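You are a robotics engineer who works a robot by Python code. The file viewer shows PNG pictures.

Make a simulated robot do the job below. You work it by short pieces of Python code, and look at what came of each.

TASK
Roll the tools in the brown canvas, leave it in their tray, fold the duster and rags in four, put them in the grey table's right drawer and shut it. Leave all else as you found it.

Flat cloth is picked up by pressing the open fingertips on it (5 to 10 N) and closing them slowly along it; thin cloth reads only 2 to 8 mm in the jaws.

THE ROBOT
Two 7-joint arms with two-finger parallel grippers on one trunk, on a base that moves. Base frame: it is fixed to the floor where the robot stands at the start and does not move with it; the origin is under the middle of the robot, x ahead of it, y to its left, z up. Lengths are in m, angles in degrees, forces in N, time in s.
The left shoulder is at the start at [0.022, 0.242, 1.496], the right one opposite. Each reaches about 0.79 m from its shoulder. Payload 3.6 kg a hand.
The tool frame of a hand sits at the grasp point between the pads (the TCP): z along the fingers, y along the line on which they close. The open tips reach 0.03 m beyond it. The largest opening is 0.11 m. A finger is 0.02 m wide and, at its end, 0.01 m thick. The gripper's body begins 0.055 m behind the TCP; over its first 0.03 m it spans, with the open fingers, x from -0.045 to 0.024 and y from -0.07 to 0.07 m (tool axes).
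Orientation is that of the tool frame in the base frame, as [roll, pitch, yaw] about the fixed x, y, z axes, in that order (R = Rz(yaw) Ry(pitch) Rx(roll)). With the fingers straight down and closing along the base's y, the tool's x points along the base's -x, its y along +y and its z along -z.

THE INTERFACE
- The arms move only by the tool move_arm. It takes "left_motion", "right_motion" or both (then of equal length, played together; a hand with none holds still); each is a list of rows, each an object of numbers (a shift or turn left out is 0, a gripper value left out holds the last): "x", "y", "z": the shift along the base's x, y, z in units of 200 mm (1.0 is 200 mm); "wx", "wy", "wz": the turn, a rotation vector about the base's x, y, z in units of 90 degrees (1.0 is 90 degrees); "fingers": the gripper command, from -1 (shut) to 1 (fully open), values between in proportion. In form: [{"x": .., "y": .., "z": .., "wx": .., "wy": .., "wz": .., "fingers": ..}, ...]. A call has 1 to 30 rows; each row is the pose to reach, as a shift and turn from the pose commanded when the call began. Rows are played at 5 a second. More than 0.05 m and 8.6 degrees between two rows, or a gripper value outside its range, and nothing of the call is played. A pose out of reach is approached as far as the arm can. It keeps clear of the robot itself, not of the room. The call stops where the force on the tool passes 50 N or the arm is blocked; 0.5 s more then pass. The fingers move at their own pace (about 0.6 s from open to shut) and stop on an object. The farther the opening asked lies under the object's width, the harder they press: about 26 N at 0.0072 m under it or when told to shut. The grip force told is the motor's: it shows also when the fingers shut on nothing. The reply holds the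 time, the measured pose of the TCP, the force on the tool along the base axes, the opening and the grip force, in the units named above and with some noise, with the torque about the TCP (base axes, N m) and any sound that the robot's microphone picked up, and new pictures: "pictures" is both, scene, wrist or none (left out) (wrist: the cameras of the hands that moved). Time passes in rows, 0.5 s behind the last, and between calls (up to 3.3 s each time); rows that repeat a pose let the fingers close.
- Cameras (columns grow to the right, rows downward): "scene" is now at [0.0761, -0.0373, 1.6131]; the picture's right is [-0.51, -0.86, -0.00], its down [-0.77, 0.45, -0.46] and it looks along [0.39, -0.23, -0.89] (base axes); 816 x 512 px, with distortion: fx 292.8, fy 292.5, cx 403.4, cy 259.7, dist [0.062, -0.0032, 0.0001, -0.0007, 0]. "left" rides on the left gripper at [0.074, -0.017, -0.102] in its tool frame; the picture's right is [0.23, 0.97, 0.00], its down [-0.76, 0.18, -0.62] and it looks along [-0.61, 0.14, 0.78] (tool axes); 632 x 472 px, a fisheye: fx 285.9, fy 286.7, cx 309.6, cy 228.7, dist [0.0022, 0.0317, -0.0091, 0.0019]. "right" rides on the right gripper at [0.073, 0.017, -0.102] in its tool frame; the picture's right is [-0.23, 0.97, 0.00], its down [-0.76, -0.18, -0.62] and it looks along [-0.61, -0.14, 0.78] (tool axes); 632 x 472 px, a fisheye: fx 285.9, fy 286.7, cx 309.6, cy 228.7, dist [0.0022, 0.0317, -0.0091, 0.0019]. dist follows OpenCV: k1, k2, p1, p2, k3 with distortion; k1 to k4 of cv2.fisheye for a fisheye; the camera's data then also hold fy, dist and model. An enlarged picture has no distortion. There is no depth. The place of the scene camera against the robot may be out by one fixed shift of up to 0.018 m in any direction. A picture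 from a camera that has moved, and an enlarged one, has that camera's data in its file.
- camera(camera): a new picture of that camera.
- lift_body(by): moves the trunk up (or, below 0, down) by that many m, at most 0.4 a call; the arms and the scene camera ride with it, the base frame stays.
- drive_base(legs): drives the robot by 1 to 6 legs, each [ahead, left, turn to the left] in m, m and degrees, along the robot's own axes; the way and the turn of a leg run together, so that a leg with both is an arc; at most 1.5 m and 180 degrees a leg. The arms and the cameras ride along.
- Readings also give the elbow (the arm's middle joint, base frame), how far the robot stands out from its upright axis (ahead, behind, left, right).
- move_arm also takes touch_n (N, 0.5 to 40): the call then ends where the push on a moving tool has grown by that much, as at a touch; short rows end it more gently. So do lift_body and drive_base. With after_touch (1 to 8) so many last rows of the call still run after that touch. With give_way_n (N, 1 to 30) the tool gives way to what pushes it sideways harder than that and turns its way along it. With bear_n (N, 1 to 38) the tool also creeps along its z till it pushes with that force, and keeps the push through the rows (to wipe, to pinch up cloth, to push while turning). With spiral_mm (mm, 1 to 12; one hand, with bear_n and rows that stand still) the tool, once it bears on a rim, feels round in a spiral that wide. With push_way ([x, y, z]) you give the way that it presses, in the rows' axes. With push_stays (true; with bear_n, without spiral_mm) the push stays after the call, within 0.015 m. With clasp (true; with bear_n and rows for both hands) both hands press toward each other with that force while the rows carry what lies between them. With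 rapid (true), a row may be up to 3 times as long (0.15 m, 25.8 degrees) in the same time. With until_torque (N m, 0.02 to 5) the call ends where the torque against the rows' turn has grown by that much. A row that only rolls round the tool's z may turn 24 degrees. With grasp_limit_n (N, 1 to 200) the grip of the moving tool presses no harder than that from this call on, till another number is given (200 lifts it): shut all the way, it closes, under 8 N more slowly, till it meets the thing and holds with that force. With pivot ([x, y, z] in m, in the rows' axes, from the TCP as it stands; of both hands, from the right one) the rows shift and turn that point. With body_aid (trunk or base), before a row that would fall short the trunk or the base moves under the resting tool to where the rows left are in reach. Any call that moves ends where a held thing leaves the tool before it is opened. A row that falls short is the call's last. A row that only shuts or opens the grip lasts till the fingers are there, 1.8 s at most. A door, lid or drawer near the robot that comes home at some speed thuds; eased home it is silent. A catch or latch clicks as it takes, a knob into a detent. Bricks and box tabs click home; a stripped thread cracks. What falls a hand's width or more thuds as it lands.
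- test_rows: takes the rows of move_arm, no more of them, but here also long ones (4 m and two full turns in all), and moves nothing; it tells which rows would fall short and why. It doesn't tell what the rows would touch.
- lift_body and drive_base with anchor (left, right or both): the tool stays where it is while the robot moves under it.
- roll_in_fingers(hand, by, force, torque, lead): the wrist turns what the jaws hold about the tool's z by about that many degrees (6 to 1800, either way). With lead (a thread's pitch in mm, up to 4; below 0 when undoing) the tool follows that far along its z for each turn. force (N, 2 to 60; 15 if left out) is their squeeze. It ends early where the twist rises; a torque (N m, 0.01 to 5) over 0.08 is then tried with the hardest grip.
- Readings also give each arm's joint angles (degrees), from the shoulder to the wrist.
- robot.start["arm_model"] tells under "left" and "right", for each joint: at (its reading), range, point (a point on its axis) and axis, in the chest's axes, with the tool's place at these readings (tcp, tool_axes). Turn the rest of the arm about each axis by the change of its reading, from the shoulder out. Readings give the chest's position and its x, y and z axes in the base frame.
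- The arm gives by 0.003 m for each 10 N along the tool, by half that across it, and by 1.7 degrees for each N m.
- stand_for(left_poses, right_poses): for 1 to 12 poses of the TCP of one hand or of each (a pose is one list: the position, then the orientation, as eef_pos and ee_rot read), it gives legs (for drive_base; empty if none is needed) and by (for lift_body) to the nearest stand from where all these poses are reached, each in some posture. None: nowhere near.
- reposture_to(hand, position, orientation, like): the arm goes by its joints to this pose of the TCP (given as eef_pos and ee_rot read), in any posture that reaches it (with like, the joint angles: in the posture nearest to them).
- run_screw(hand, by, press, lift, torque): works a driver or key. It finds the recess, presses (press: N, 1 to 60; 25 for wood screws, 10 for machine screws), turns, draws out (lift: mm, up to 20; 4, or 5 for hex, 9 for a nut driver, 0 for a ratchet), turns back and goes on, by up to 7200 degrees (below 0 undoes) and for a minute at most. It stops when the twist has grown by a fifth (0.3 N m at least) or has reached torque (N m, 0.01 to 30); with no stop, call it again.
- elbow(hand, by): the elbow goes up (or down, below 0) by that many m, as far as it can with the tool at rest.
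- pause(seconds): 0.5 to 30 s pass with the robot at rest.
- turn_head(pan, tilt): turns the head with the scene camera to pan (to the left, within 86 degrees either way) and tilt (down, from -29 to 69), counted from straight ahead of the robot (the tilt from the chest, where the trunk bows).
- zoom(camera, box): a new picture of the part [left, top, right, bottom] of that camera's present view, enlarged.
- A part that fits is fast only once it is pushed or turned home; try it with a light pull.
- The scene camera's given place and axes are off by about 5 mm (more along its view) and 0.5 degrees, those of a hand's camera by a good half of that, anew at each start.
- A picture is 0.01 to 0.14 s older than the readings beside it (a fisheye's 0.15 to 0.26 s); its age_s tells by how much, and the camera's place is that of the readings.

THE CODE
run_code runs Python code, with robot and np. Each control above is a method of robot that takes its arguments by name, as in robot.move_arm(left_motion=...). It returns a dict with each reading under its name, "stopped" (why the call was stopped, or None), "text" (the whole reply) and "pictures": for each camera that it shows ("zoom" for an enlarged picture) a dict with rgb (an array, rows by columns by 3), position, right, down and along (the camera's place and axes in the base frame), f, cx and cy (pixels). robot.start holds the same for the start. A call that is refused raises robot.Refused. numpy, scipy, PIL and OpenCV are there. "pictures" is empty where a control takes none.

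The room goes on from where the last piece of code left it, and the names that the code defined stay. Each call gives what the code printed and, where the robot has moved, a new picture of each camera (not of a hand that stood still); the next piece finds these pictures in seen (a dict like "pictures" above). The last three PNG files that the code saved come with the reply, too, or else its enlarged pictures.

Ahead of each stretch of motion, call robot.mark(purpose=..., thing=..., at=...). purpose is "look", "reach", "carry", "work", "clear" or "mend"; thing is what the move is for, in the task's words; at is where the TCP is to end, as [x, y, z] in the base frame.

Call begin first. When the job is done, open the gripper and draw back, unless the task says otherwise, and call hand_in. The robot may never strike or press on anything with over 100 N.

Request:
begin()

```text
The code runs in /workdir/runs/start0.
time: 0.0
left_eef_pos: [0.2855, -0.0283, 1.027]
left_ee_rot: [-179.8, 0.2, 179.8]
left_ft_force: [0.0, 0.0, 0.0]
left_torque: [0.0, 0.0, 0.0]
left_gripper_width: 0.1099
left_gripper_force: 0.0
left_joint angles: [12.8, -3.5, -51.7, 89.3, 50.6, -123.4, 95.4]
left_elbow: [0.1069, 0.1999, 1.1971]
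right_eef_pos: [0.2734, -0.3729, 0.9054]
right_ee_rot: [-179.7, -0.4, -179.9]
right_ft_force: [0.0, 0.0, 0.0]
right_torque: [0.0, 0.0, 0.0]
right_gripper_width: 0.1099
right_gripper_force: 0.0
right_joint angles: [-3.0, 39.3, -27.5, 82.1, 57.6, -75.5, 38.5]
right_elbow: [0.0329, -0.4288, 1.245]
trunk travel left (down, up): [-0.609, 0.154]
robot x, y, heading: [-0.0021, 0.0028, -0.0]
stands out: [0.34, 0.27, 0.3, 0.5]
chest position: [0.0024, -0.0001, 1.4962]
chest axes: [[1.0, 0.0, -0.0062], [0.0, 1.0, 0.0002], [0.0062, -0.0002, 1.0]]
head pan, tilt: [-30.4, 62.9]
at 0 s; pictures: scene, right, left
```

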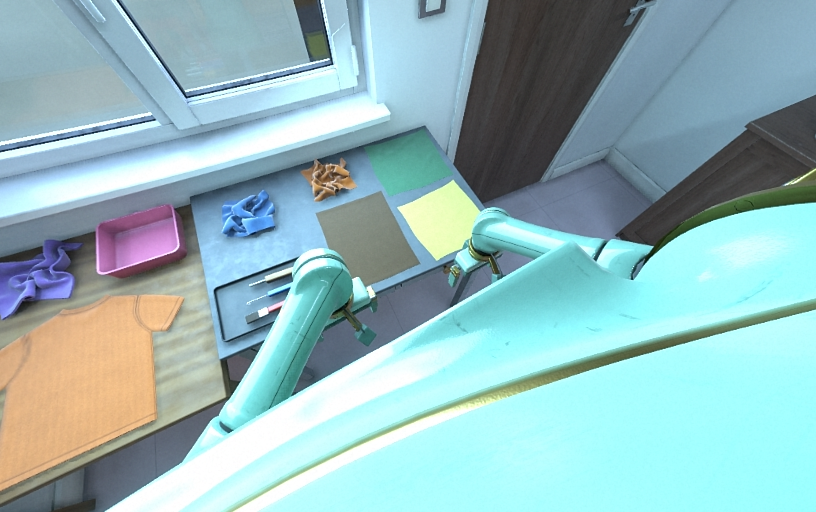

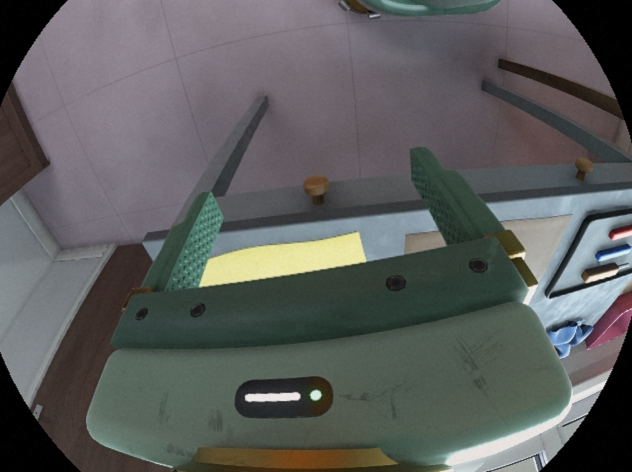

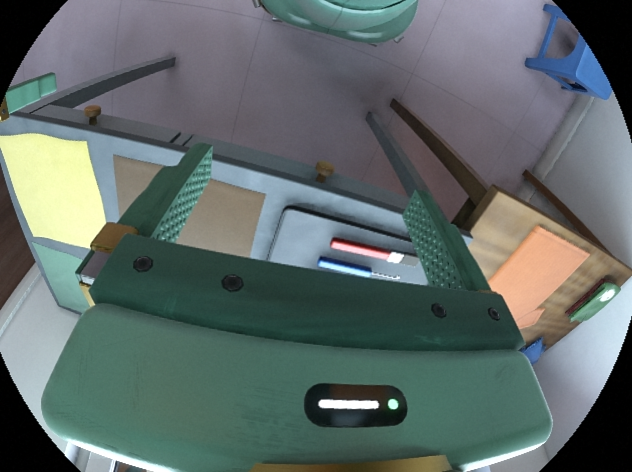

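```python
import json
print(robot.start.keys())
for k,v in robot.start['pictures'].items():
    print(k,{a:(b if a!='rgb' else b.shape) for a,b in v.items()})
print(robot.start['arm_model'])
z1=robot.zoom(camera='scene',box=[180,110,500,370])
z2=robot.zoom(camera='scene',box=[200,240,340,350])
z3=robot.zoom(camera='scene',box=[290,120,500,290])
print({a:(b if a!='rgb' else b.shape) for a,b in z1['pictures']['zoom'].items()})
```

```text
dict_keys(['stopped', 'text', 'time', 'left_eef_pos', 'left_ee_rot', 'left_ft_force', 'left_torque', 'left_gripper_width', 'left_gripper_force', 'left_joint angles', 'left_elbow', 'right_eef_pos', 'right_ee_rot', 'right_ft_force', 'right_torque', 'right_gripper_width', 'right_gripper_force', 'right_joint angles', 'right_elbow', 'trunk travel left (down, up)', 'robot x, y, heading', 'stands out', 'chest position', 'chest axes', 'head pan, tilt', 'pictures', 'arm_model'])
scene {'position': array([ 0.0761, -0.0373,  1.6131]), 'right': array([-5.062e-01, -8.624e-01, -1.000e-04]), 'down': array([-0.7677,  0.4506, -0.4555]), 'along': array([ 0.3929, -0.2305, -0.8902]), 'f': 292.8, 'cx': 403.4, 'cy': 259.7, 'fy': 292.5, 'dist': array([ 0.062 , -0.0032,  0.0001, -0.0007,  0.    ]), 'model': 'radial', 'age_s': 0.039, 'rgb': (512, 816, 3)}
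right {'position': array([ 0.2012, -0.3549,  1.0089]), 'right': array([ 0.2254,  0.9742, -0.0071]), 'down': array([ 0.767 , -0.1729,  0.6179]), 'along': array([ 0.6007, -0.1448, -0.7862]), 'f': 285.9, 'cx': 309.6, 'cy': 228.7, 'fy': 286.7, 'dist': array([ 0.0022,  0.0317, -0.0091,  0.0019]), 'model': 'fisheye', 'age_s': 0.227, 'rgb': (472, 632, 3)}
left {'position': array([ 0.2112, -0.0447,  1.1289]), 'right': array([-0.2247,  0.9744, -0.0046]), 'down': array([0.7601, 0.1783, 0.625 ]), 'along': array([ 0.6098,  0.137 , -0.7806]), 'f': 285.9, 'cx': 309.6, 'cy': 228.7, 'fy': 286.7, 'dist': array([ 0.0022,  0.0317, -0.0091,  0.0019]), 'model': 'fisheye', 'age_s': 0.164, 'rgb': (472, 632, 3)}
{'left': {'at': [12.79, -3.47, -51.73, 89.29, 50.57, -123.41, 95.44], 'range': [[-66.0, 170.0], [-23.0, 147.0], [-147.0, 147.0], [2.0, 144.0], [-164.0, 164.0], [-164.0, 164.0], [-172.0, 172.0]], 'point': [[0.0197, 0.174, 0.0002], [0.0197, 0.242, 0.0002], [0.0404, 0.2363, -0.0909], [0.106, 0.2002, -0.2981], [0.1671, 0.1264, -0.3107], [0.2839, -0.0272, -0.2771], [0.2844, -0.0274, -0.3321]], 'axis': [[0.0, -1.0, 0.0002], [0.9752, 0.0, 0.2215], [-0.2211, 0.0608, 0.9734], [-0.7739, -0.6183, -0.1372], [-0.5962, 0.7843, -0.1717], [-0.8668, 0.0864, 0.4912], [-0.0101, 0.0038, 0.9999]], 'slides': [False, False, False, False, False, False, False], 'tcp': [0.2858, -0.0279, -0.4671], 'tool_axes': [[-1.0, 0.0028, -0.0101], [0.0029, 1.0, -0.0038], [0.0101, -0.0038, -0.9999]]}, 'right': {'at': [-2.99, 39.34, -27.5, 82.14, 57.64, -75.46, 38.5], 'range': [[-66.0, 170.0], [-23.0, 147.0], [-147.0, 147.0], [2.0, 144.0], [-164.0, 164.0], [-164.0, 164.0], [-172.0, 172.0]], 'point': [[0.0197, -0.1734, 0.0003], [0.0197, -0.2414, 0.0003], [0.0159, -0.3008, -0.072], [0.0325, -0.4288, -0.2505], [0.1068, -0.424, -0.3121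], [0.2747, -0.3717, -0.3985], [0.2746, -0.372, -0.4535]], 'axis': [[0.0, -1.0, 0.0002], [-0.9986, 0.0, 0.052], [-0.0402, -0.634, -0.7723], [0.4904, -0.6859, 0.5376], [0.8569, 0.267, -0.441], [0.5396, -0.6795, -0.4972], [-0.0013, -0.0055, -1.0]], 'slides': [False, False, False, False, False, False, False], 'tcp': [0.2744, -0.3727, -0.5885], 'tool_axes': [[-1.0, -0.0018, 0.0013], [-0.0018, 1.0, -0.0055], [-0.0013, -0.0055, -1.0]]}}
{'position': array([ 0.0761, -0.0373,  1.6131]), 'right': array([-5.062e-01, -8.624e-01, -1.000e-04]), 'down': array([-0.7677,  0.4506, -0.4555]), 'along': array([ 0.3929, -0.2305, -0.8902]), 'f': 582.6, 'cx': 527.2, 'cy': 292.8, 'age_s': 0.039, 'rgb': (510, 816, 3)}
at 0 s; pictures: 002_zoom.png, 003_zoom.png, 004_zoom.png
```

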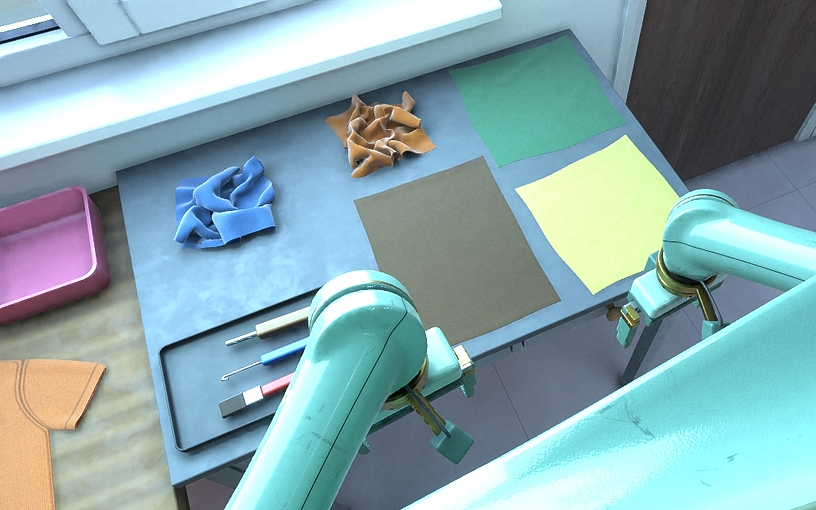

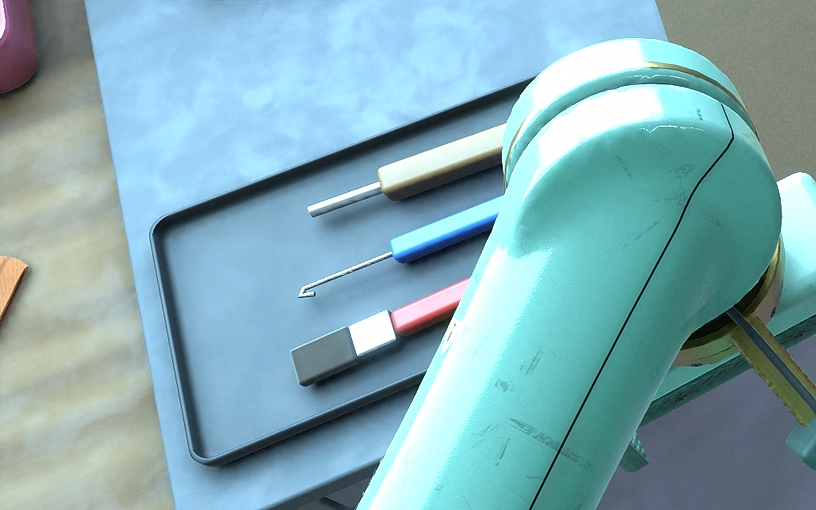

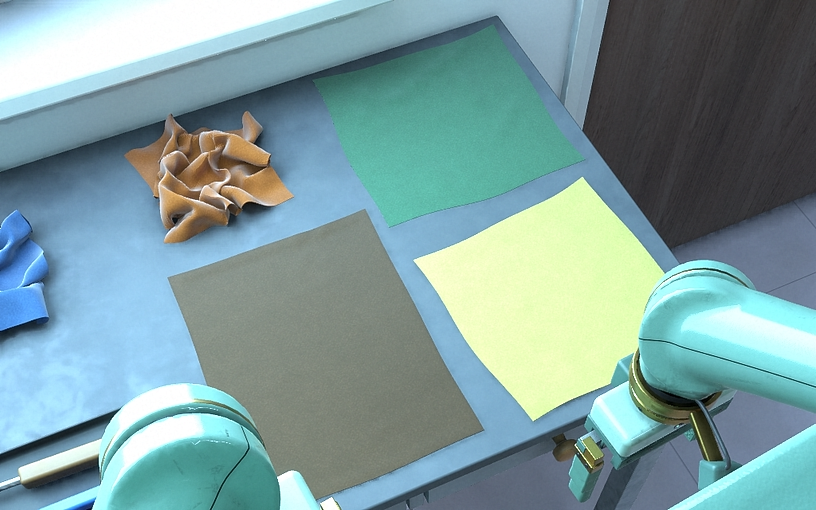

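```python
from PIL import Image
def save(p,name):
    Image.fromarray(p['rgb'] if isinstance(p,dict) else p).save(name)
a=robot.zoom(camera='scene',box=[210,180,290,245])['pictures']['zoom']
b=robot.zoom(camera='scene',box=[290,145,370,210])['pictures']['zoom']
c=robot.zoom(camera='scene',box=[355,120,465,205])['pictures']['zoom']
```

```text
at 0 s; pictures: 005_zoom.png, 006_zoom.png, 007_zoom.png
```

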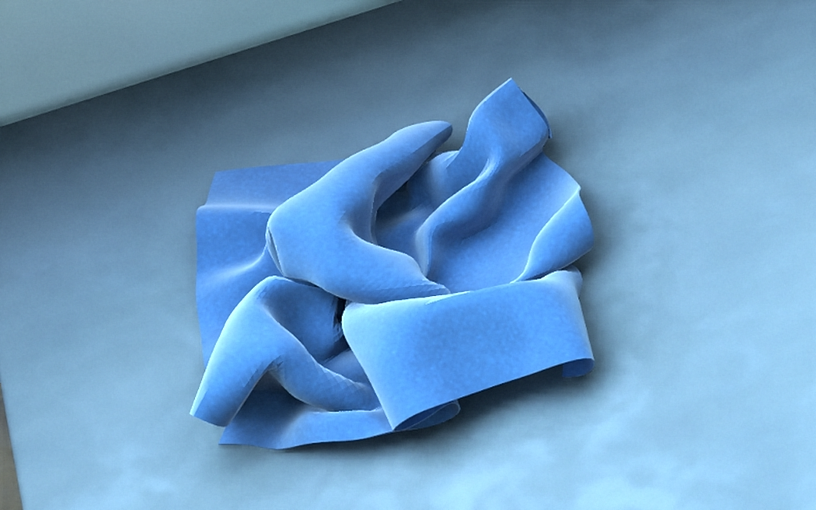

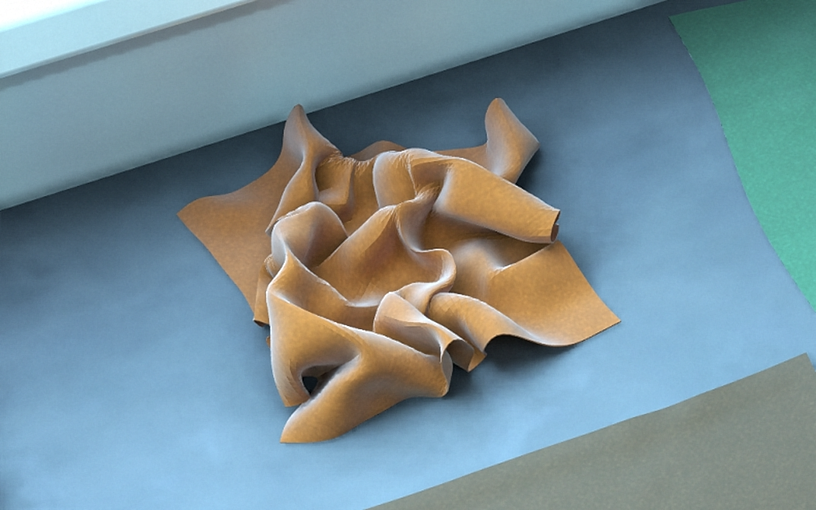

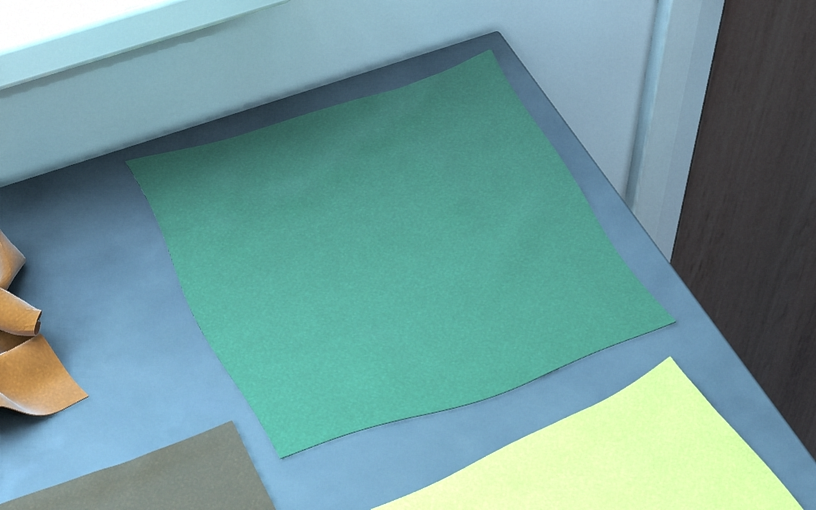

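```python
a=robot.zoom(camera='scene',box=[385,170,505,270])['pictures']['zoom']
b=robot.zoom(camera='scene',box=[0,190,240,420])['pictures']['zoom']
c=robot.zoom(camera='left',box=[0,60,400,300])['pictures']['zoom']
```

```text
at 0 s; pictures: 008_zoom.png, 009_zoom.png, 010_zoom.png
```

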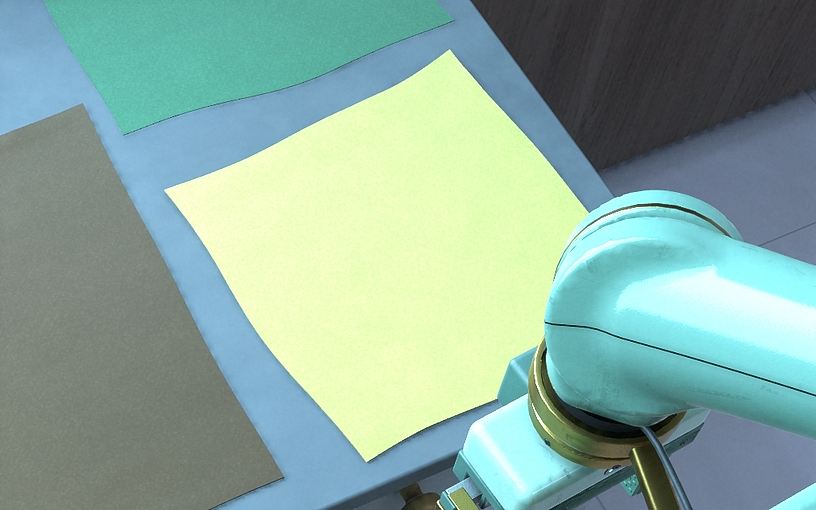

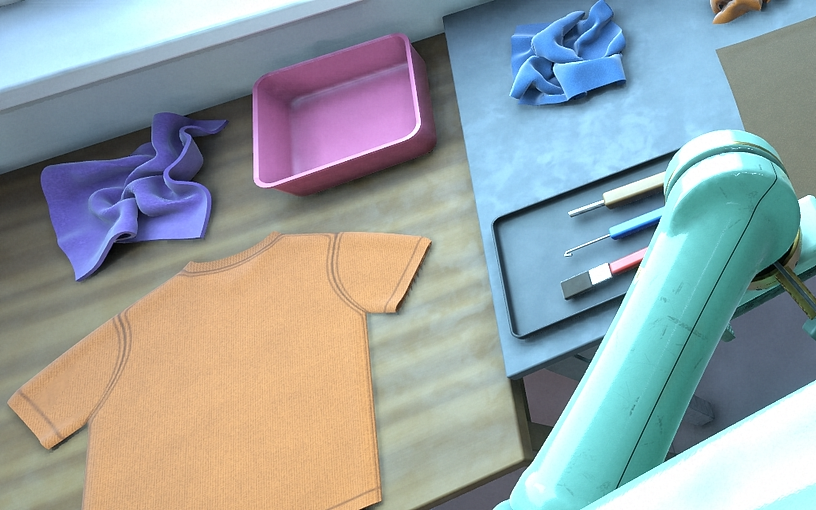

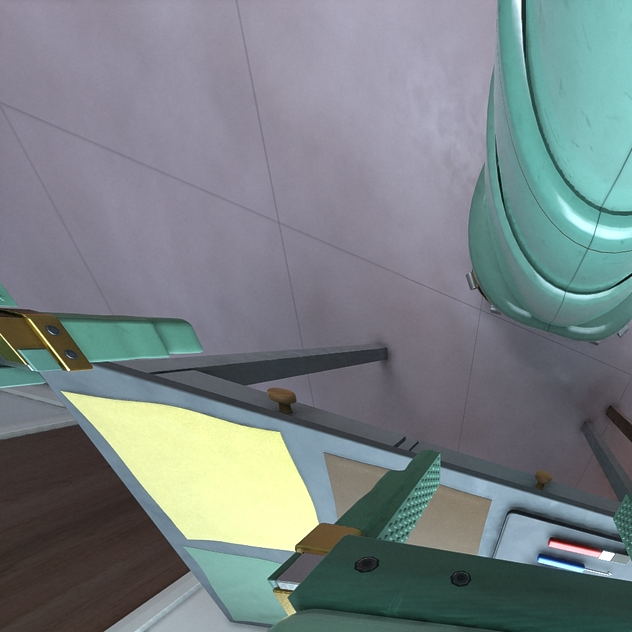

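```python
import cv2
from scipy.spatial.transform import Rotation as Rot
np.set_printoptions(precision=4,suppress=True,linewidth=160)
def ray(p,uv):
    uv=np.array(uv,float).reshape(-1,1,2)
    K=np.array([[p['f'],0,p['cx']],[0,p.get('fy',p['f']),p['cy']],[0,0,1]])
    m=p.get('model')
    if m=='fisheye': n=cv2.fisheye.undistortPoints(uv,K,np.array(p['dist'],float))
    elif m=='radial': n=cv2.undistortPointsIter(uv,K,np.array(p['dist'],float),None,None,(3,50,1e-9))
    else: n=(uv-[p['cx'],p['cy']])/p['f']
    n=n.reshape(-1,2)
    d=n[:,:1]*p['right']+n[:,1:]*p['down']+p['along']
    return d/np.linalg.norm(d,axis=1,keepdims=True)
def onz(p,uv,z):
    d=ray(p,uv); t=(z-p['position'][2])/d[:,2]
    return p['position']+d*t[:,None]
def proj(p,P):
    P=np.array(P,float).reshape(-1,3)-p['position']
    c=np.stack([P@p['right'],P@p['down'],P@p['along']],1)
    fy=p.get('fy',p['f']); m=p.get('model')
    if m=='fisheye':
        r=np.hypot(c[:,0],c[:,1]); th=np.arctan2(r,c[:,2]); k=p['dist']
        thd=th*(1+k[0]*th**2+k[1]*th**4+k[2]*th**6+k[3]*th**8)
        s=thd/np.maximum(r,1e-9); x=c[:,0]*s; y=c[:,1]*s
    else:
        x=c[:,0]/c[:,2]; y=c[:,1]/c[:,2]
        if m=='radial':
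            k1,k2,p1,p2,k3=p['dist']; r2=x*x+y*y; s=1+k1*r2+k2*r2**2+k3*r2**3
            x,y=x*s+2*p1*x*y+p2*(r2+2*x*x), y*s+p1*(r2+2*y*y)+2*p2*x*y
    return np.stack([p['f']*x+p['cx'],fy*y+p['cy']],1)
def tri(obs):
    A=np.zeros((3,3));b=np.zeros(3);L=[]
    for p,uv in obs:
        d=ray(p,uv)[0];M=np.eye(3)-np.outer(d,d);A+=M;b+=M@p['position'];L.append((M,p['position']))
    X=np.linalg.solve(A,b)
    return X,[round(float(np.linalg.norm(M@(X-o))),4) for M,o in L]
def ortho(p,z,xr,yr,res=0.001,grid=0.05,name=None):
    # top view: up = +x, left = +y
    xs=np.arange(xr[1],xr[0],-res); ys=np.arange(yr[1],yr[0],-res)
    X,Y=np.meshgrid(xs,ys,indexing='ij')
    uv=proj(p,np.stack([X.ravel(),Y.ravel(),np.full(X.size,z)],1)).astype(np.float32)
    im=cv2.remap(p['rgb'],uv[:,0].reshape(X.shape),uv[:,1].reshape(X.shape),cv2.INTER_CUBIC)
    im=np.ascontiguousarray(im)
    if grid:
        ov=im.copy()
        for x in np.arange(np.ceil(xr[0]/grid)*grid,xr[1],grid):
            r=int(round((xr[1]-x)/res)); cv2.line(ov,(0,r),(im.shape[1],r),(255,255,255),1)
        for y in np.arange(np.ceil(yr[0]/grid)*grid,yr[1],grid):
            c=int(round((yr[1]-y)/res)); cv2.line(ov,(c,0),(c,im.shape[0]),(255,255,255),1)
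        im=cv2.addWeighted(im,0.75,ov,0.25,0)
        for x in np.arange(np.ceil(xr[0]/grid)*grid,xr[1],grid):
            r=int(round((xr[1]-x)/res)); cv2.putText(im,'%.2f'%x,(2,r-2),0,0.38,(255,0,0),1)
        for y in np.arange(np.ceil(yr[0]/grid)*grid,yr[1],grid):
            c=int(round((yr[1]-y)/res)); cv2.putText(im,'%.2f'%y,(c-14,10),0,0.38,(255,0,0),1)
    if name: Image.fromarray(im).save(name)
    return im
S=robot.start['pictures']
def up(p,box,k,name):
    im=Image.fromarray(p['rgb']).crop(box); im.resize((im.width*k,im.height*k),Image.BICUBIC).save(name)
up(S['right'],(130,150,632,350),2,'a.png')
up(S['left'],(0,90,500,330),2,'b.png')
print(tri([(S['scene'],(435,260)),(S['right'],(360,232)),(S['left'],(87,141))]))
print(tri([(S['scene'],(419,263)),(S['right'],(405,234)),(S['left'],(114,155))]))
print(tri([(S['scene'],(398,207)),(S['left'],(106,247))]))
print('knob',tri([(S['right'],(316,185)),(S['left'],(93,110))]),tri([(S['right'],(584,164)),(S['left'],(324,168))]))
```

```text
(array([ 0.3883, -0.3442,  0.7871]), [0.007, 0.0036, 0.0047])
(array([ 0.4078, -0.2966,  0.7818]), [0.0071, 0.0037, 0.0061])
(array([ 0.602 , -0.3387,  0.809 ]), [0.0131, 0.0131])
knob (array([ 0.3636, -0.387 ,  0.7185]), [0.0015, 0.0015]) (array([0.4027, 0.023 , 0.7144]), [0.005, 0.005])
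at 0 s; pictures: a.png, b.png
```

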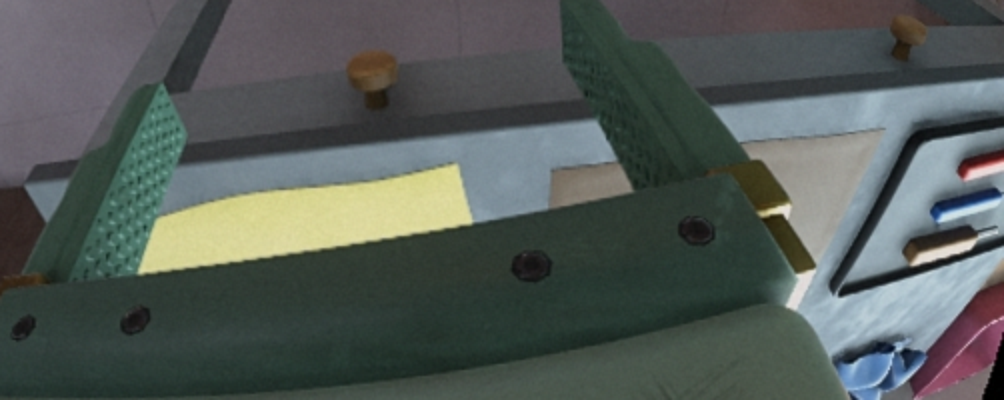

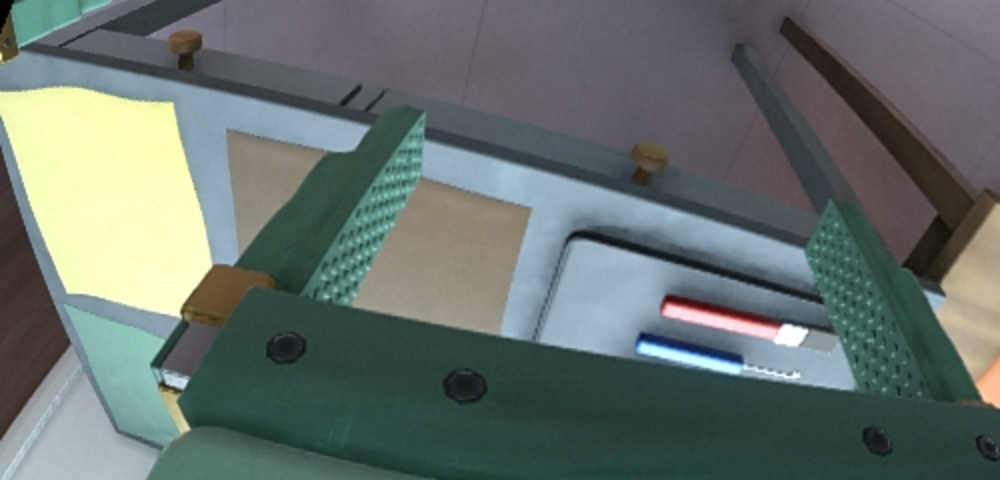

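```python
ZT=0.78
ortho(z1['pictures']['zoom'],ZT,(0.25,1.05),(-0.75,0.45),0.001,name='a.png')
ortho(S['scene'],ZT,(0.2,1.2),(-0.8,1.2),0.002,grid=0.1,name='b.png');
```

```text
at 0 s; pictures: a.png, b.png
```

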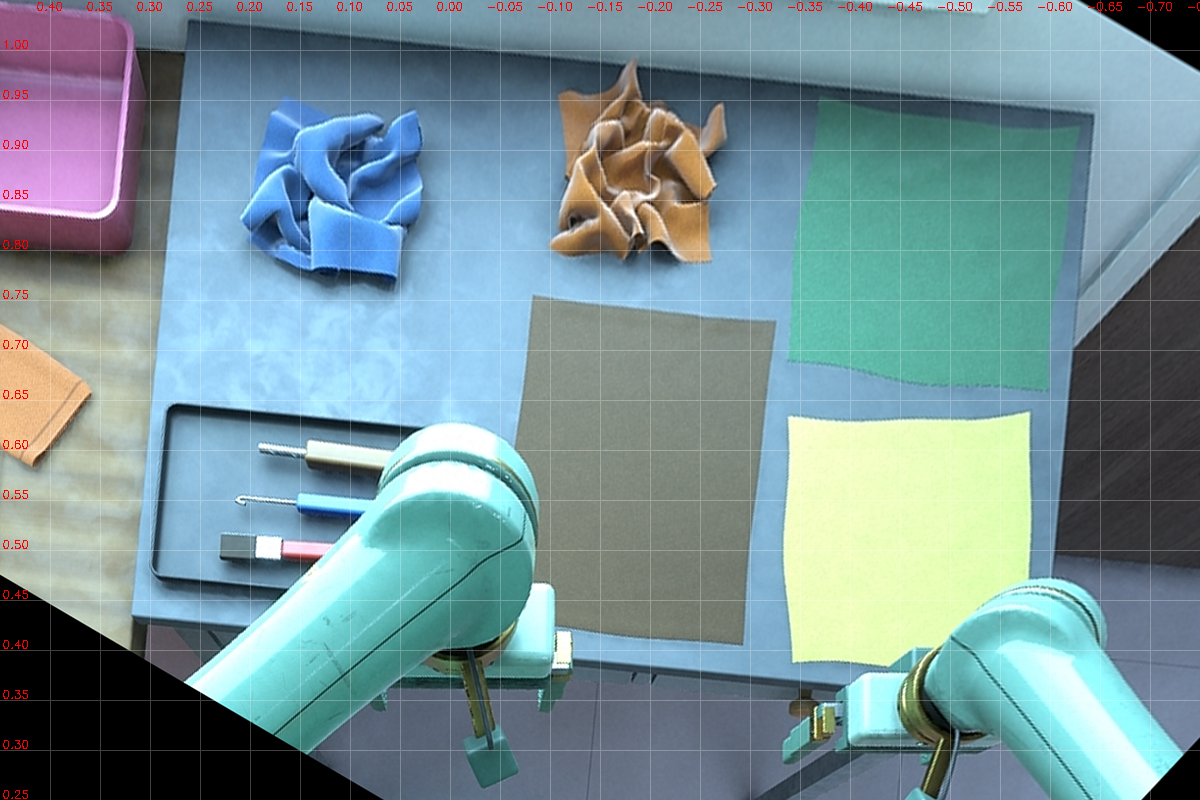

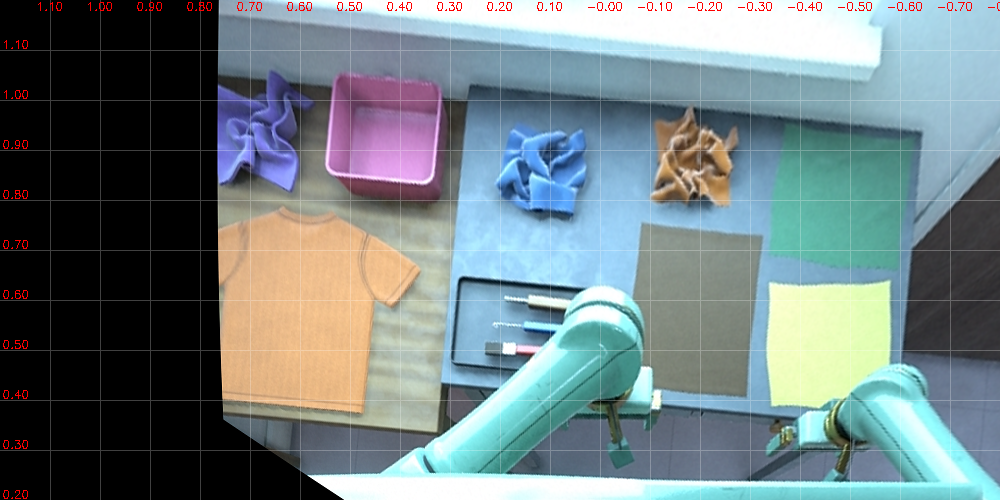

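```python
robot.mark(purpose='look',thing='duster and rags',at=[0.2855,-0.0283,1.027])
r=robot.turn_head(pan=25,tilt=52)
p=r['pictures']['scene']
print(r['text'])
ortho(p,ZT,(0.0,1.3),(-0.8,1.7),0.002,grid=0.1,name='b.png');
```

```text
time: 1.6
left_eef_pos: [0.2855, -0.0283, 1.027]
left_ee_rot: [-179.8, 0.2, 179.8]
left_ft_force: [-0.1, 0.1, 0.0]
left_torque: [-0.01, -0.02, 0.0]
left_gripper_width: 0.1099
left_gripper_force: 0.1
left_joint angles: [12.8, -3.5, -51.7, 89.3, 50.6, -123.4, 95.4]
left_elbow: [0.1069, 0.1999, 1.1971]
right_eef_pos: [0.2734, -0.3729, 0.9054]
right_ee_rot: [-179.7, -0.4, -179.9]
right_ft_force: [0.0, 0.1, 0.0]
right_torque: [-0.02, 0.0, -0.01]
right_gripper_width: 0.1099
right_gripper_force: 0.0
right_joint angles: [-3.0, 39.3, -27.5, 82.1, 57.6, -75.5, 38.5]
right_elbow: [0.0329, -0.4288, 1.245]
trunk travel left (down, up): [-0.609, 0.154]
robot x, y, heading: [-0.0021, 0.0028, -0.0]
stands out: [0.34, 0.27, 0.3, 0.5]
chest position: [0.0024, -0.0001, 1.4962]
chest axes: [[1.0, 0.0, -0.0062], [0.0, 1.0, 0.0002], [0.0062, -0.0002, 1.0]]
head pan, tilt: [24.9, 52.1]
at 2 s; pictures: scene, b.png
```

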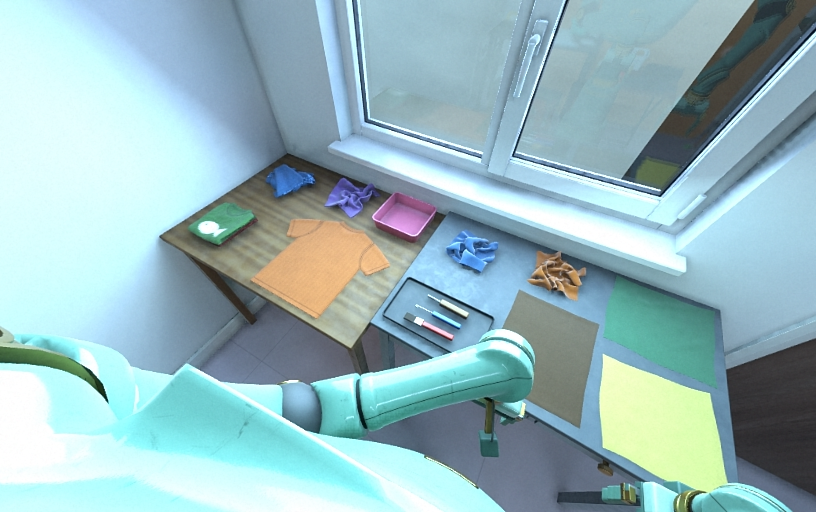

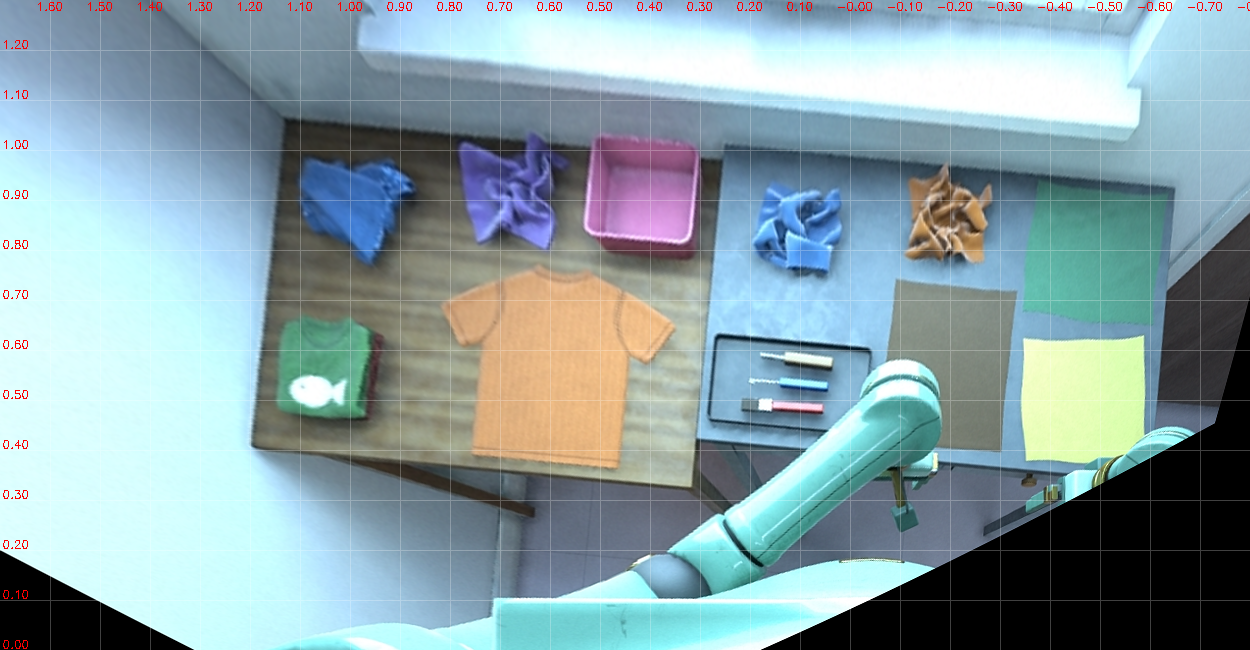

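```python
a=robot.zoom(camera='scene',box=[255,150,395,235])['pictures']['zoom']
zt=robot.zoom(camera='scene',box=[370,265,520,365])['pictures']['zoom']
c=robot.zoom(camera='scene',box=[435,215,600,315])['pictures']['zoom']
```

```text
at 2 s; pictures: 013_zoom.png, 014_zoom.png, 015_zoom.png
```

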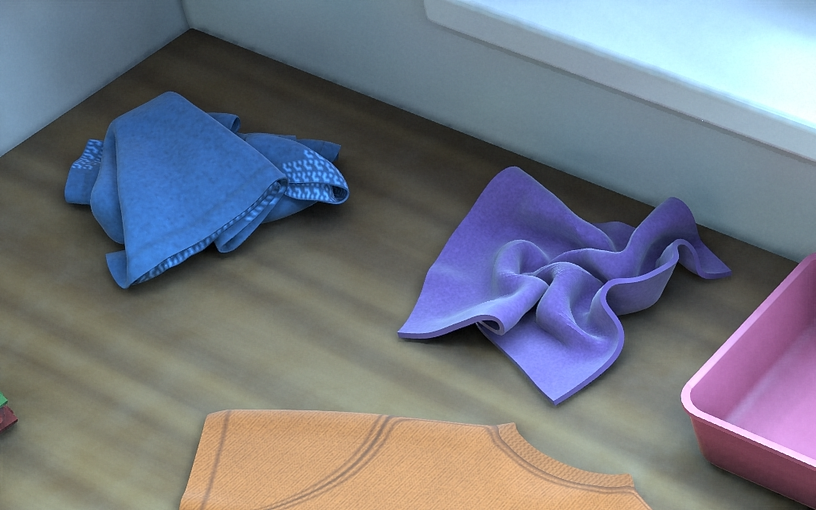

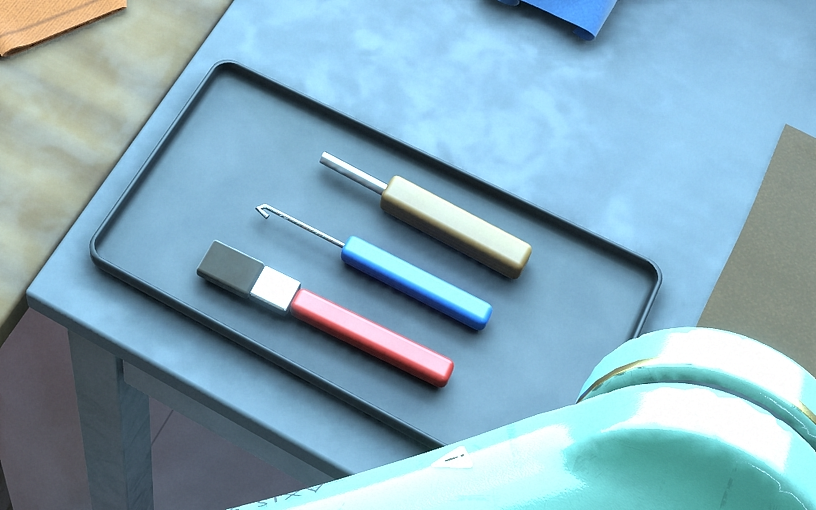

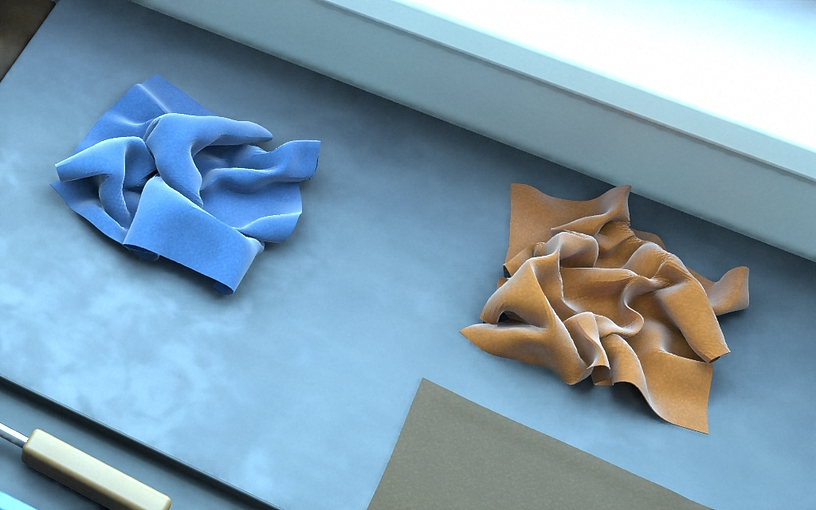

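```python
def eul(R): return list(Rot.from_matrix(R).as_euler('xyz',degrees=True))
def mat(e): return Rot.from_euler('xyz',e,degrees=True).as_matrix()
RD=np.diag([-1.,1,-1])
def Rz(a): return Rot.from_euler('z',a,degrees=True).as_matrix()
def Ry(a): return Rot.from_euler('y',a,degrees=True).as_matrix()
def Rx(a): return Rot.from_euler('x',a,degrees=True).as_matrix()
TY=-5.6
def ori(yaw=0,pitch=0,roll=0):
    # yaw about vertical (relative to table), then tilt about table v (pitch>0: hand leans away from robot) and table u
    return Rz(TY)@Ry(pitch)@Rx(roll)@Rz(yaw)@RD
def pose(p,R): return [float(x) for x in list(p)+eul(R)]
def sf(l=None,r=None):
    kw={}
    if l: kw['left_poses']=l
    if r: kw['right_poses']=r
    try:
        o=robot.stand_for(**kw); return o['text']
    except Exception as e: return repr(e)
print(sf(l=[pose([0.5,0.1,0.81],ori(-90)),pose([0.6,0.1,0.81],ori(-90)),pose([0.5,-0.15,0.81],ori(-90))]))
print(sf(l=[pose([0.5,0.1,0.81],ori(90)),pose([0.6,0.1,0.81],ori(90)),pose([0.5,-0.15,0.81],ori(90))]))
print(sf(l=[pose([0.45,-0.15,0.81],ori(-90,-35)),pose([0.75,-0.15,0.81],ori(-90,35))]))
print(sf(r=[pose([0.45,-0.2,0.81],ori(90,-35)),pose([0.75,-0.2,0.81],ori(90,35))]))
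print(sf(r=[pose([0.9,-0.37,0.81],ori(0))]))
print(sf(r=[pose([0.7,-0.37,0.81],ori(0))]))
```

```text
legs: [[0.075, -0.075, 0.0]]
by: -0.4
legs: [[0.075, -0.075, 0.0]]
by: -0.4
legs: [[0.225, -0.3, 0.0], [0.0, 0.0, -60.0]]
by: -0.3
legs: [[0.225, 0.0, 0.0], [0.0, 0.0, 60.0]]
by: -0.3
legs: [[0.225, -0.15, 0.0], [0.0, 0.0, 30.0]]
by: -0.4
legs: [[0.15, 0.0, 0.0]]
by: -0.4
at 2 s; pictures: scene
```

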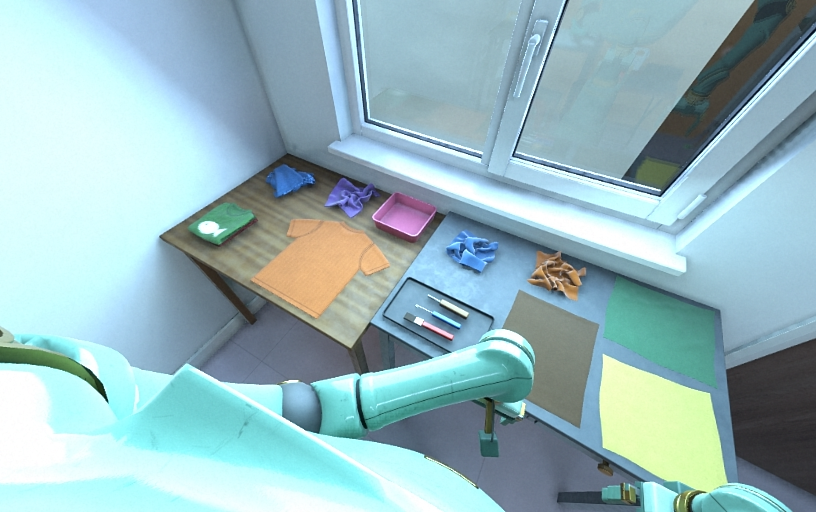

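```python
from scipy.optimize import least_squares
AM=robot.start['arm_model']
def rodr(a,t):
    K=np.array([[0,-a[2],a[1]],[a[2],0,-a[0]],[-a[1],a[0],0]]); return np.eye(3)+np.sin(t)*K+(1-np.cos(t))*K@K
MOD={}
for h in ('left','right'):
    m=AM[h]; ax=np.array(m['axis']); ax/=np.linalg.norm(ax,axis=1,keepdims=True)
    T=np.array(m['tool_axes']).T; U,_,Vt=np.linalg.svd(T)
    MOD[h]=dict(at=np.array(m['at']),ax=ax,pt=np.array(m['point']),tcp=np.array(m['tcp']),T=U@Vt,rng=np.array(m['range']))
def fk(h,q,full=False):
    m=MOD[h]; R=np.eye(3); t=np.zeros(3); P=[];A=[]
    for i in range(7):
        P.append(R@m['pt'][i]+t); A.append(R@m['ax'][i])
        Ri=rodr(m['ax'][i],np.radians(q[i]-m['at'][i])); t=R@(m['pt'][i]-Ri@m['pt'][i])+t; R=R@Ri
    if full: return R@m['tcp']+t,R@m['T'],np.array(P),np.array(A)
    return R@m['tcp']+t,R@m['T']
def ik(h,p,R,q0,chest=(np.zeros(3),np.eye(3)),it=80):
    cp,cR=chest; p=cR.T@(np.array(p)-cp); R=cR.T@R; q=np.array(q0,float); rng=MOD[h]['rng']
    lo=rng[:,0]+2; hi=rng[:,1]-2; lo=lo.copy(); lo[3]=12
    for k in range(it):
        pp,RR,P,A=fk(h,q,True)
        e=np.r_[p-pp,0.2*Rot.from_matrix(R@RR.T).as_rotvec()]
        if np.linalg.norm(e)<3e-4: break
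        J=np.r_[np.cross(A,pp-P).T,0.2*A.T]
        for _ in range(3):
            dq=np.degrees(J.T@np.linalg.solve(J@J.T+1e-4*np.eye(6),e))
            bad=((q<=lo+1e-6)&(dq<0))|((q>=hi-1e-6)&(dq>0))
            if not bad.any(): break
            J[:,bad]=0
        dq*=min(1,15/max(np.abs(dq).max(),1e-9)); q=np.clip(q+dq,lo,hi)
    return q,float(np.linalg.norm(e))
for h in MOD:
    P=MOD[h]['pt']; print(h,np.linalg.norm(P[3]-P[1]),np.linalg.norm(P[5]-P[3]),np.linalg.norm(MOD[h]['tcp']-P[5]))
    print(fk(h,[0,0,0,0,0,0,0],True))
print(onz(S['left'],[(350,42),(300,32),(410,20),(262,2)],0.1))
print(onz(S['left'],[(368,113),(176,61),(392,102)],0.0))
a=robot.zoom(camera='left',box=[220,0,460,120])['pictures']['zoom']
b=robot.zoom(camera='right',box=[300,0,540,120])['pictures']['zoom']
```

```text
left 0.31333340070921256 0.2894825901500814 0.19001078916735228
(array([ 0.0199,  0.2418, -0.7898]), array([[-1.    , -0.    ,  0.0001],
       [-0.    ,  1.    , -0.0002],
       [-0.0001, -0.0002, -1.    ]]), array([[ 0.0197,  0.174 ,  0.0002],
       [ 0.0197,  0.242 ,  0.0002],
       [ 0.0197,  0.242 , -0.0934],
       [ 0.0489,  0.2419, -0.3118],
       [ 0.0198,  0.2418, -0.4039],
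       [ 0.0198,  0.2418, -0.5998],
       [ 0.0198,  0.2418, -0.6548]]), array([[ 0.    , -1.    ,  0.0002],
       [ 1.    , -0.    ,  0.0001],
       [-0.0001,  0.0003,  1.    ],
       [ 0.    , -1.    ,  0.0002],
       [-0.0001,  0.0002,  1.    ],
       [-0.    , -0.8658,  0.5004],
       [-0.0001,  0.0002,  1.    ]]))
right 0.31334204952415823 0.28952590557668584 0.19000286839940075
(array([ 0.0197, -0.2415, -0.7897]), array([[-1.    , -0.    ,  0.    ],
       [-0.    ,  1.    , -0.0002],
       [-0.    , -0.0002, -1.    ]]), array([[ 0.0197, -0.1734,  0.0003],
       [ 0.0197, -0.2414,  0.0003],
       [ 0.0197, -0.2414, -0.0933],
       [ 0.0489, -0.2414, -0.3117],
       [ 0.0197, -0.2415, -0.4038],
       [ 0.0197, -0.2415, -0.5997],
       [ 0.0197, -0.2415, -0.6547]]), array([[ 0.    , -1.    ,  0.0002],
       [-1.    , -0.    , -0.0002],
       [ 0.0002, -0.0001, -1.    ],
       [ 0.0001, -1.    ,  0.0001],
       [ 0.0001, -0.0001, -1.    ],
       [-0.    , -0.866 , -0.5001],
       [ 0.    , -0.0002, -1.    ]]))
[[ 0.206   0.0881  0.1   ]
 [ 0.2129 -0.0817  0.1   ]
 [ 0.0652  0.2629  0.1   ]
 [ 0.1338 -0.2261  0.1   ]]
[[ 0.4598  0.2485  0.    ]
 [ 0.3901 -0.5494  0.    ]
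 [ 0.3867  0.3288  0.    ]]
at 2 s; pictures: 023_zoom.png, 024_zoom.png
```

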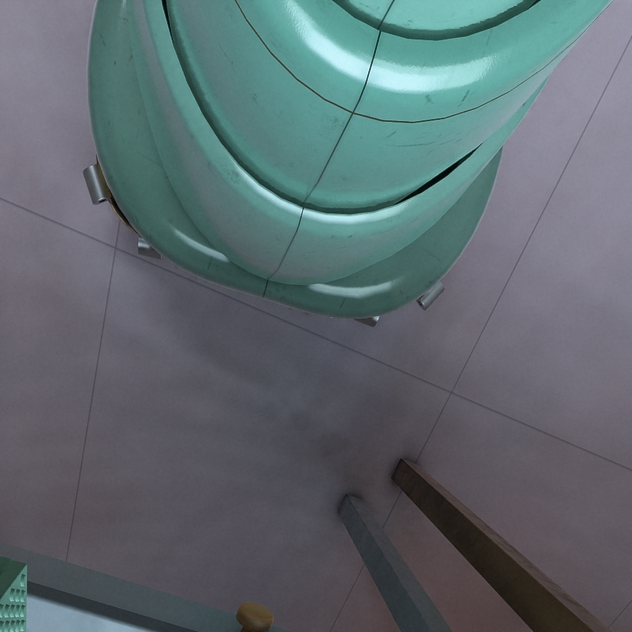

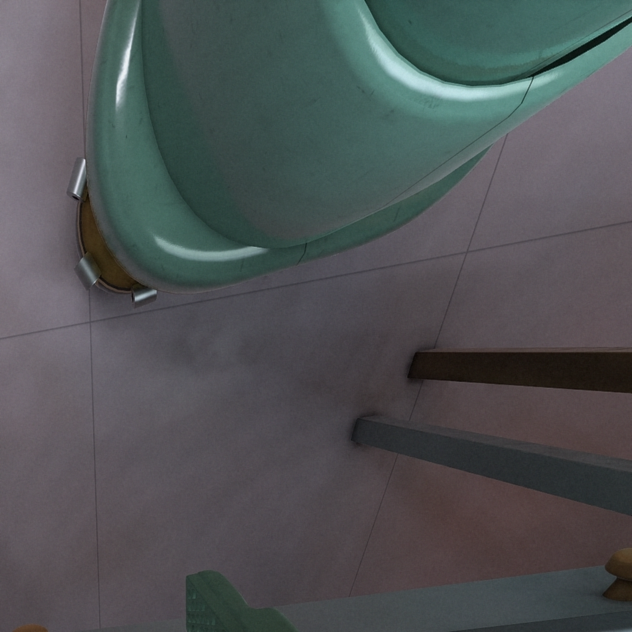

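```python
print(tri([(a,(303,207)),(b,(533,76))]),tri([(a,(272,280)),(b,(305,245))]),tri([(a,(265,295)),(b,(302,263))]))
for uv in [(355,113),(380,30)]:
    d=ray(a,uv)[0]; t=(0.0-a['position'][1])/d[1]; print(a['position']+d*t,d)
rng_=np.random.default_rng(0)
def ikall(h,p,R,chest,n=25):
    out=[]
    lo,hi=MOD[h]['rng'].T
    for i in range(n):
        q0=np.array([rng_.uniform(-20,80),rng_.uniform(0,90),rng_.uniform(-90,30),rng_.uniform(30,120),rng_.uniform(-150,150),rng_.choice([-1,1])*rng_.uniform(40,140),rng_.uniform(-150,150)])
        q,e=ik(h,p,R,q0,chest)
        if e<1e-3: out.append(q)
    return out
ch=(np.array([0.12,-0.15,1.2]),Rz(TY))
for nm,p_,R_ in [('tool',[0.55,0.08,0.81],ori(90)),('tool',[0.55,0.08,0.81],ori(-90)),('r0',[0.47,-0.17,0.81],ori(90,-35)),('r1',[0.68,-0.19,0.81],ori(90,35)),('r0',[0.47,-0.17,0.81],ori(-90,-35)),('r1',[0.68,-0.19,0.81],ori(-90,35)),('r1',[0.6,-0.19,0.81],ori(-90,35))]:
    o=ikall('left',p_,R_,ch); print(nm,len(o)); 
    for q in o[:4]: print('   ',np.round(q))
```

```text
(array([0.139 , 0.0014, 0.5227]), [0.0038, 0.0038]) (array([0.1776, 0.0066, 0.2249]), [0.0046, 0.0046]) (array([0.1939, 0.0015, 0.2336]), [0.0048, 0.0048])
[0.1289 0.     0.7307] [-0.2012  0.1093 -0.9734]
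[0.1063 0.     0.7454] [-0.2622  0.1117 -0.9585]
tool 18
    [  99.   36. -145.   99.  104.  -47.  160.]
    [  20.   27.  -22.   99.  162.  135. -117.]
    [  22.  -21.   27.   99.   23. -138.  113.]
    [  42.   47.  -61.   99.   91. -103.  167.]
tool 20
    [  99.   36. -145.   99.  104.  -47.  -20.]
    [ 17.  -6.  11.  99. 108. 151.  15.]
    [  16.   16.  -10.   99.   78. -146.  -19.]
    [  22.   31.  -26.   99.   85. -131.  -15.]
r0 21
    [   4.    2.  -49.  109.   12. -106.  170.]
    [   1.   -2.  -45.  109.    8. -103.  164.]
    [  33.   16.  -79.  109.   39. -115. -152.]
    [ 18.  11. -63. 109. 132. 112. -64.]
r1 0
r0 16
    [  5.   2. -50. 109. 125. 106. 103.]
    [  95.  -12. -144.  109. -160.   75. -143.]
    [-14. -21. -29. 109. -12. -86. -46.]
    [ -6.  -9. -38. 109.  -1. -96. -29.]
r1 0
r1 0
at 2 s; pictures: none, as the robot has not moved
```

```python
ortho(zt,0.795,(0.42,0.66),(-0.06,0.32),0.00035,grid=0.02,name='a.png');
a=robot.zoom(camera='left',box=[300,215,440,300])['pictures']['zoom']
save(a,'b.png')
b=robot.zoom(camera='right',box=[545,200,632,300])['pictures']['zoom']
save(b,'c.png')
```

```text
at 2 s; pictures: a.png, b.png, c.png
```

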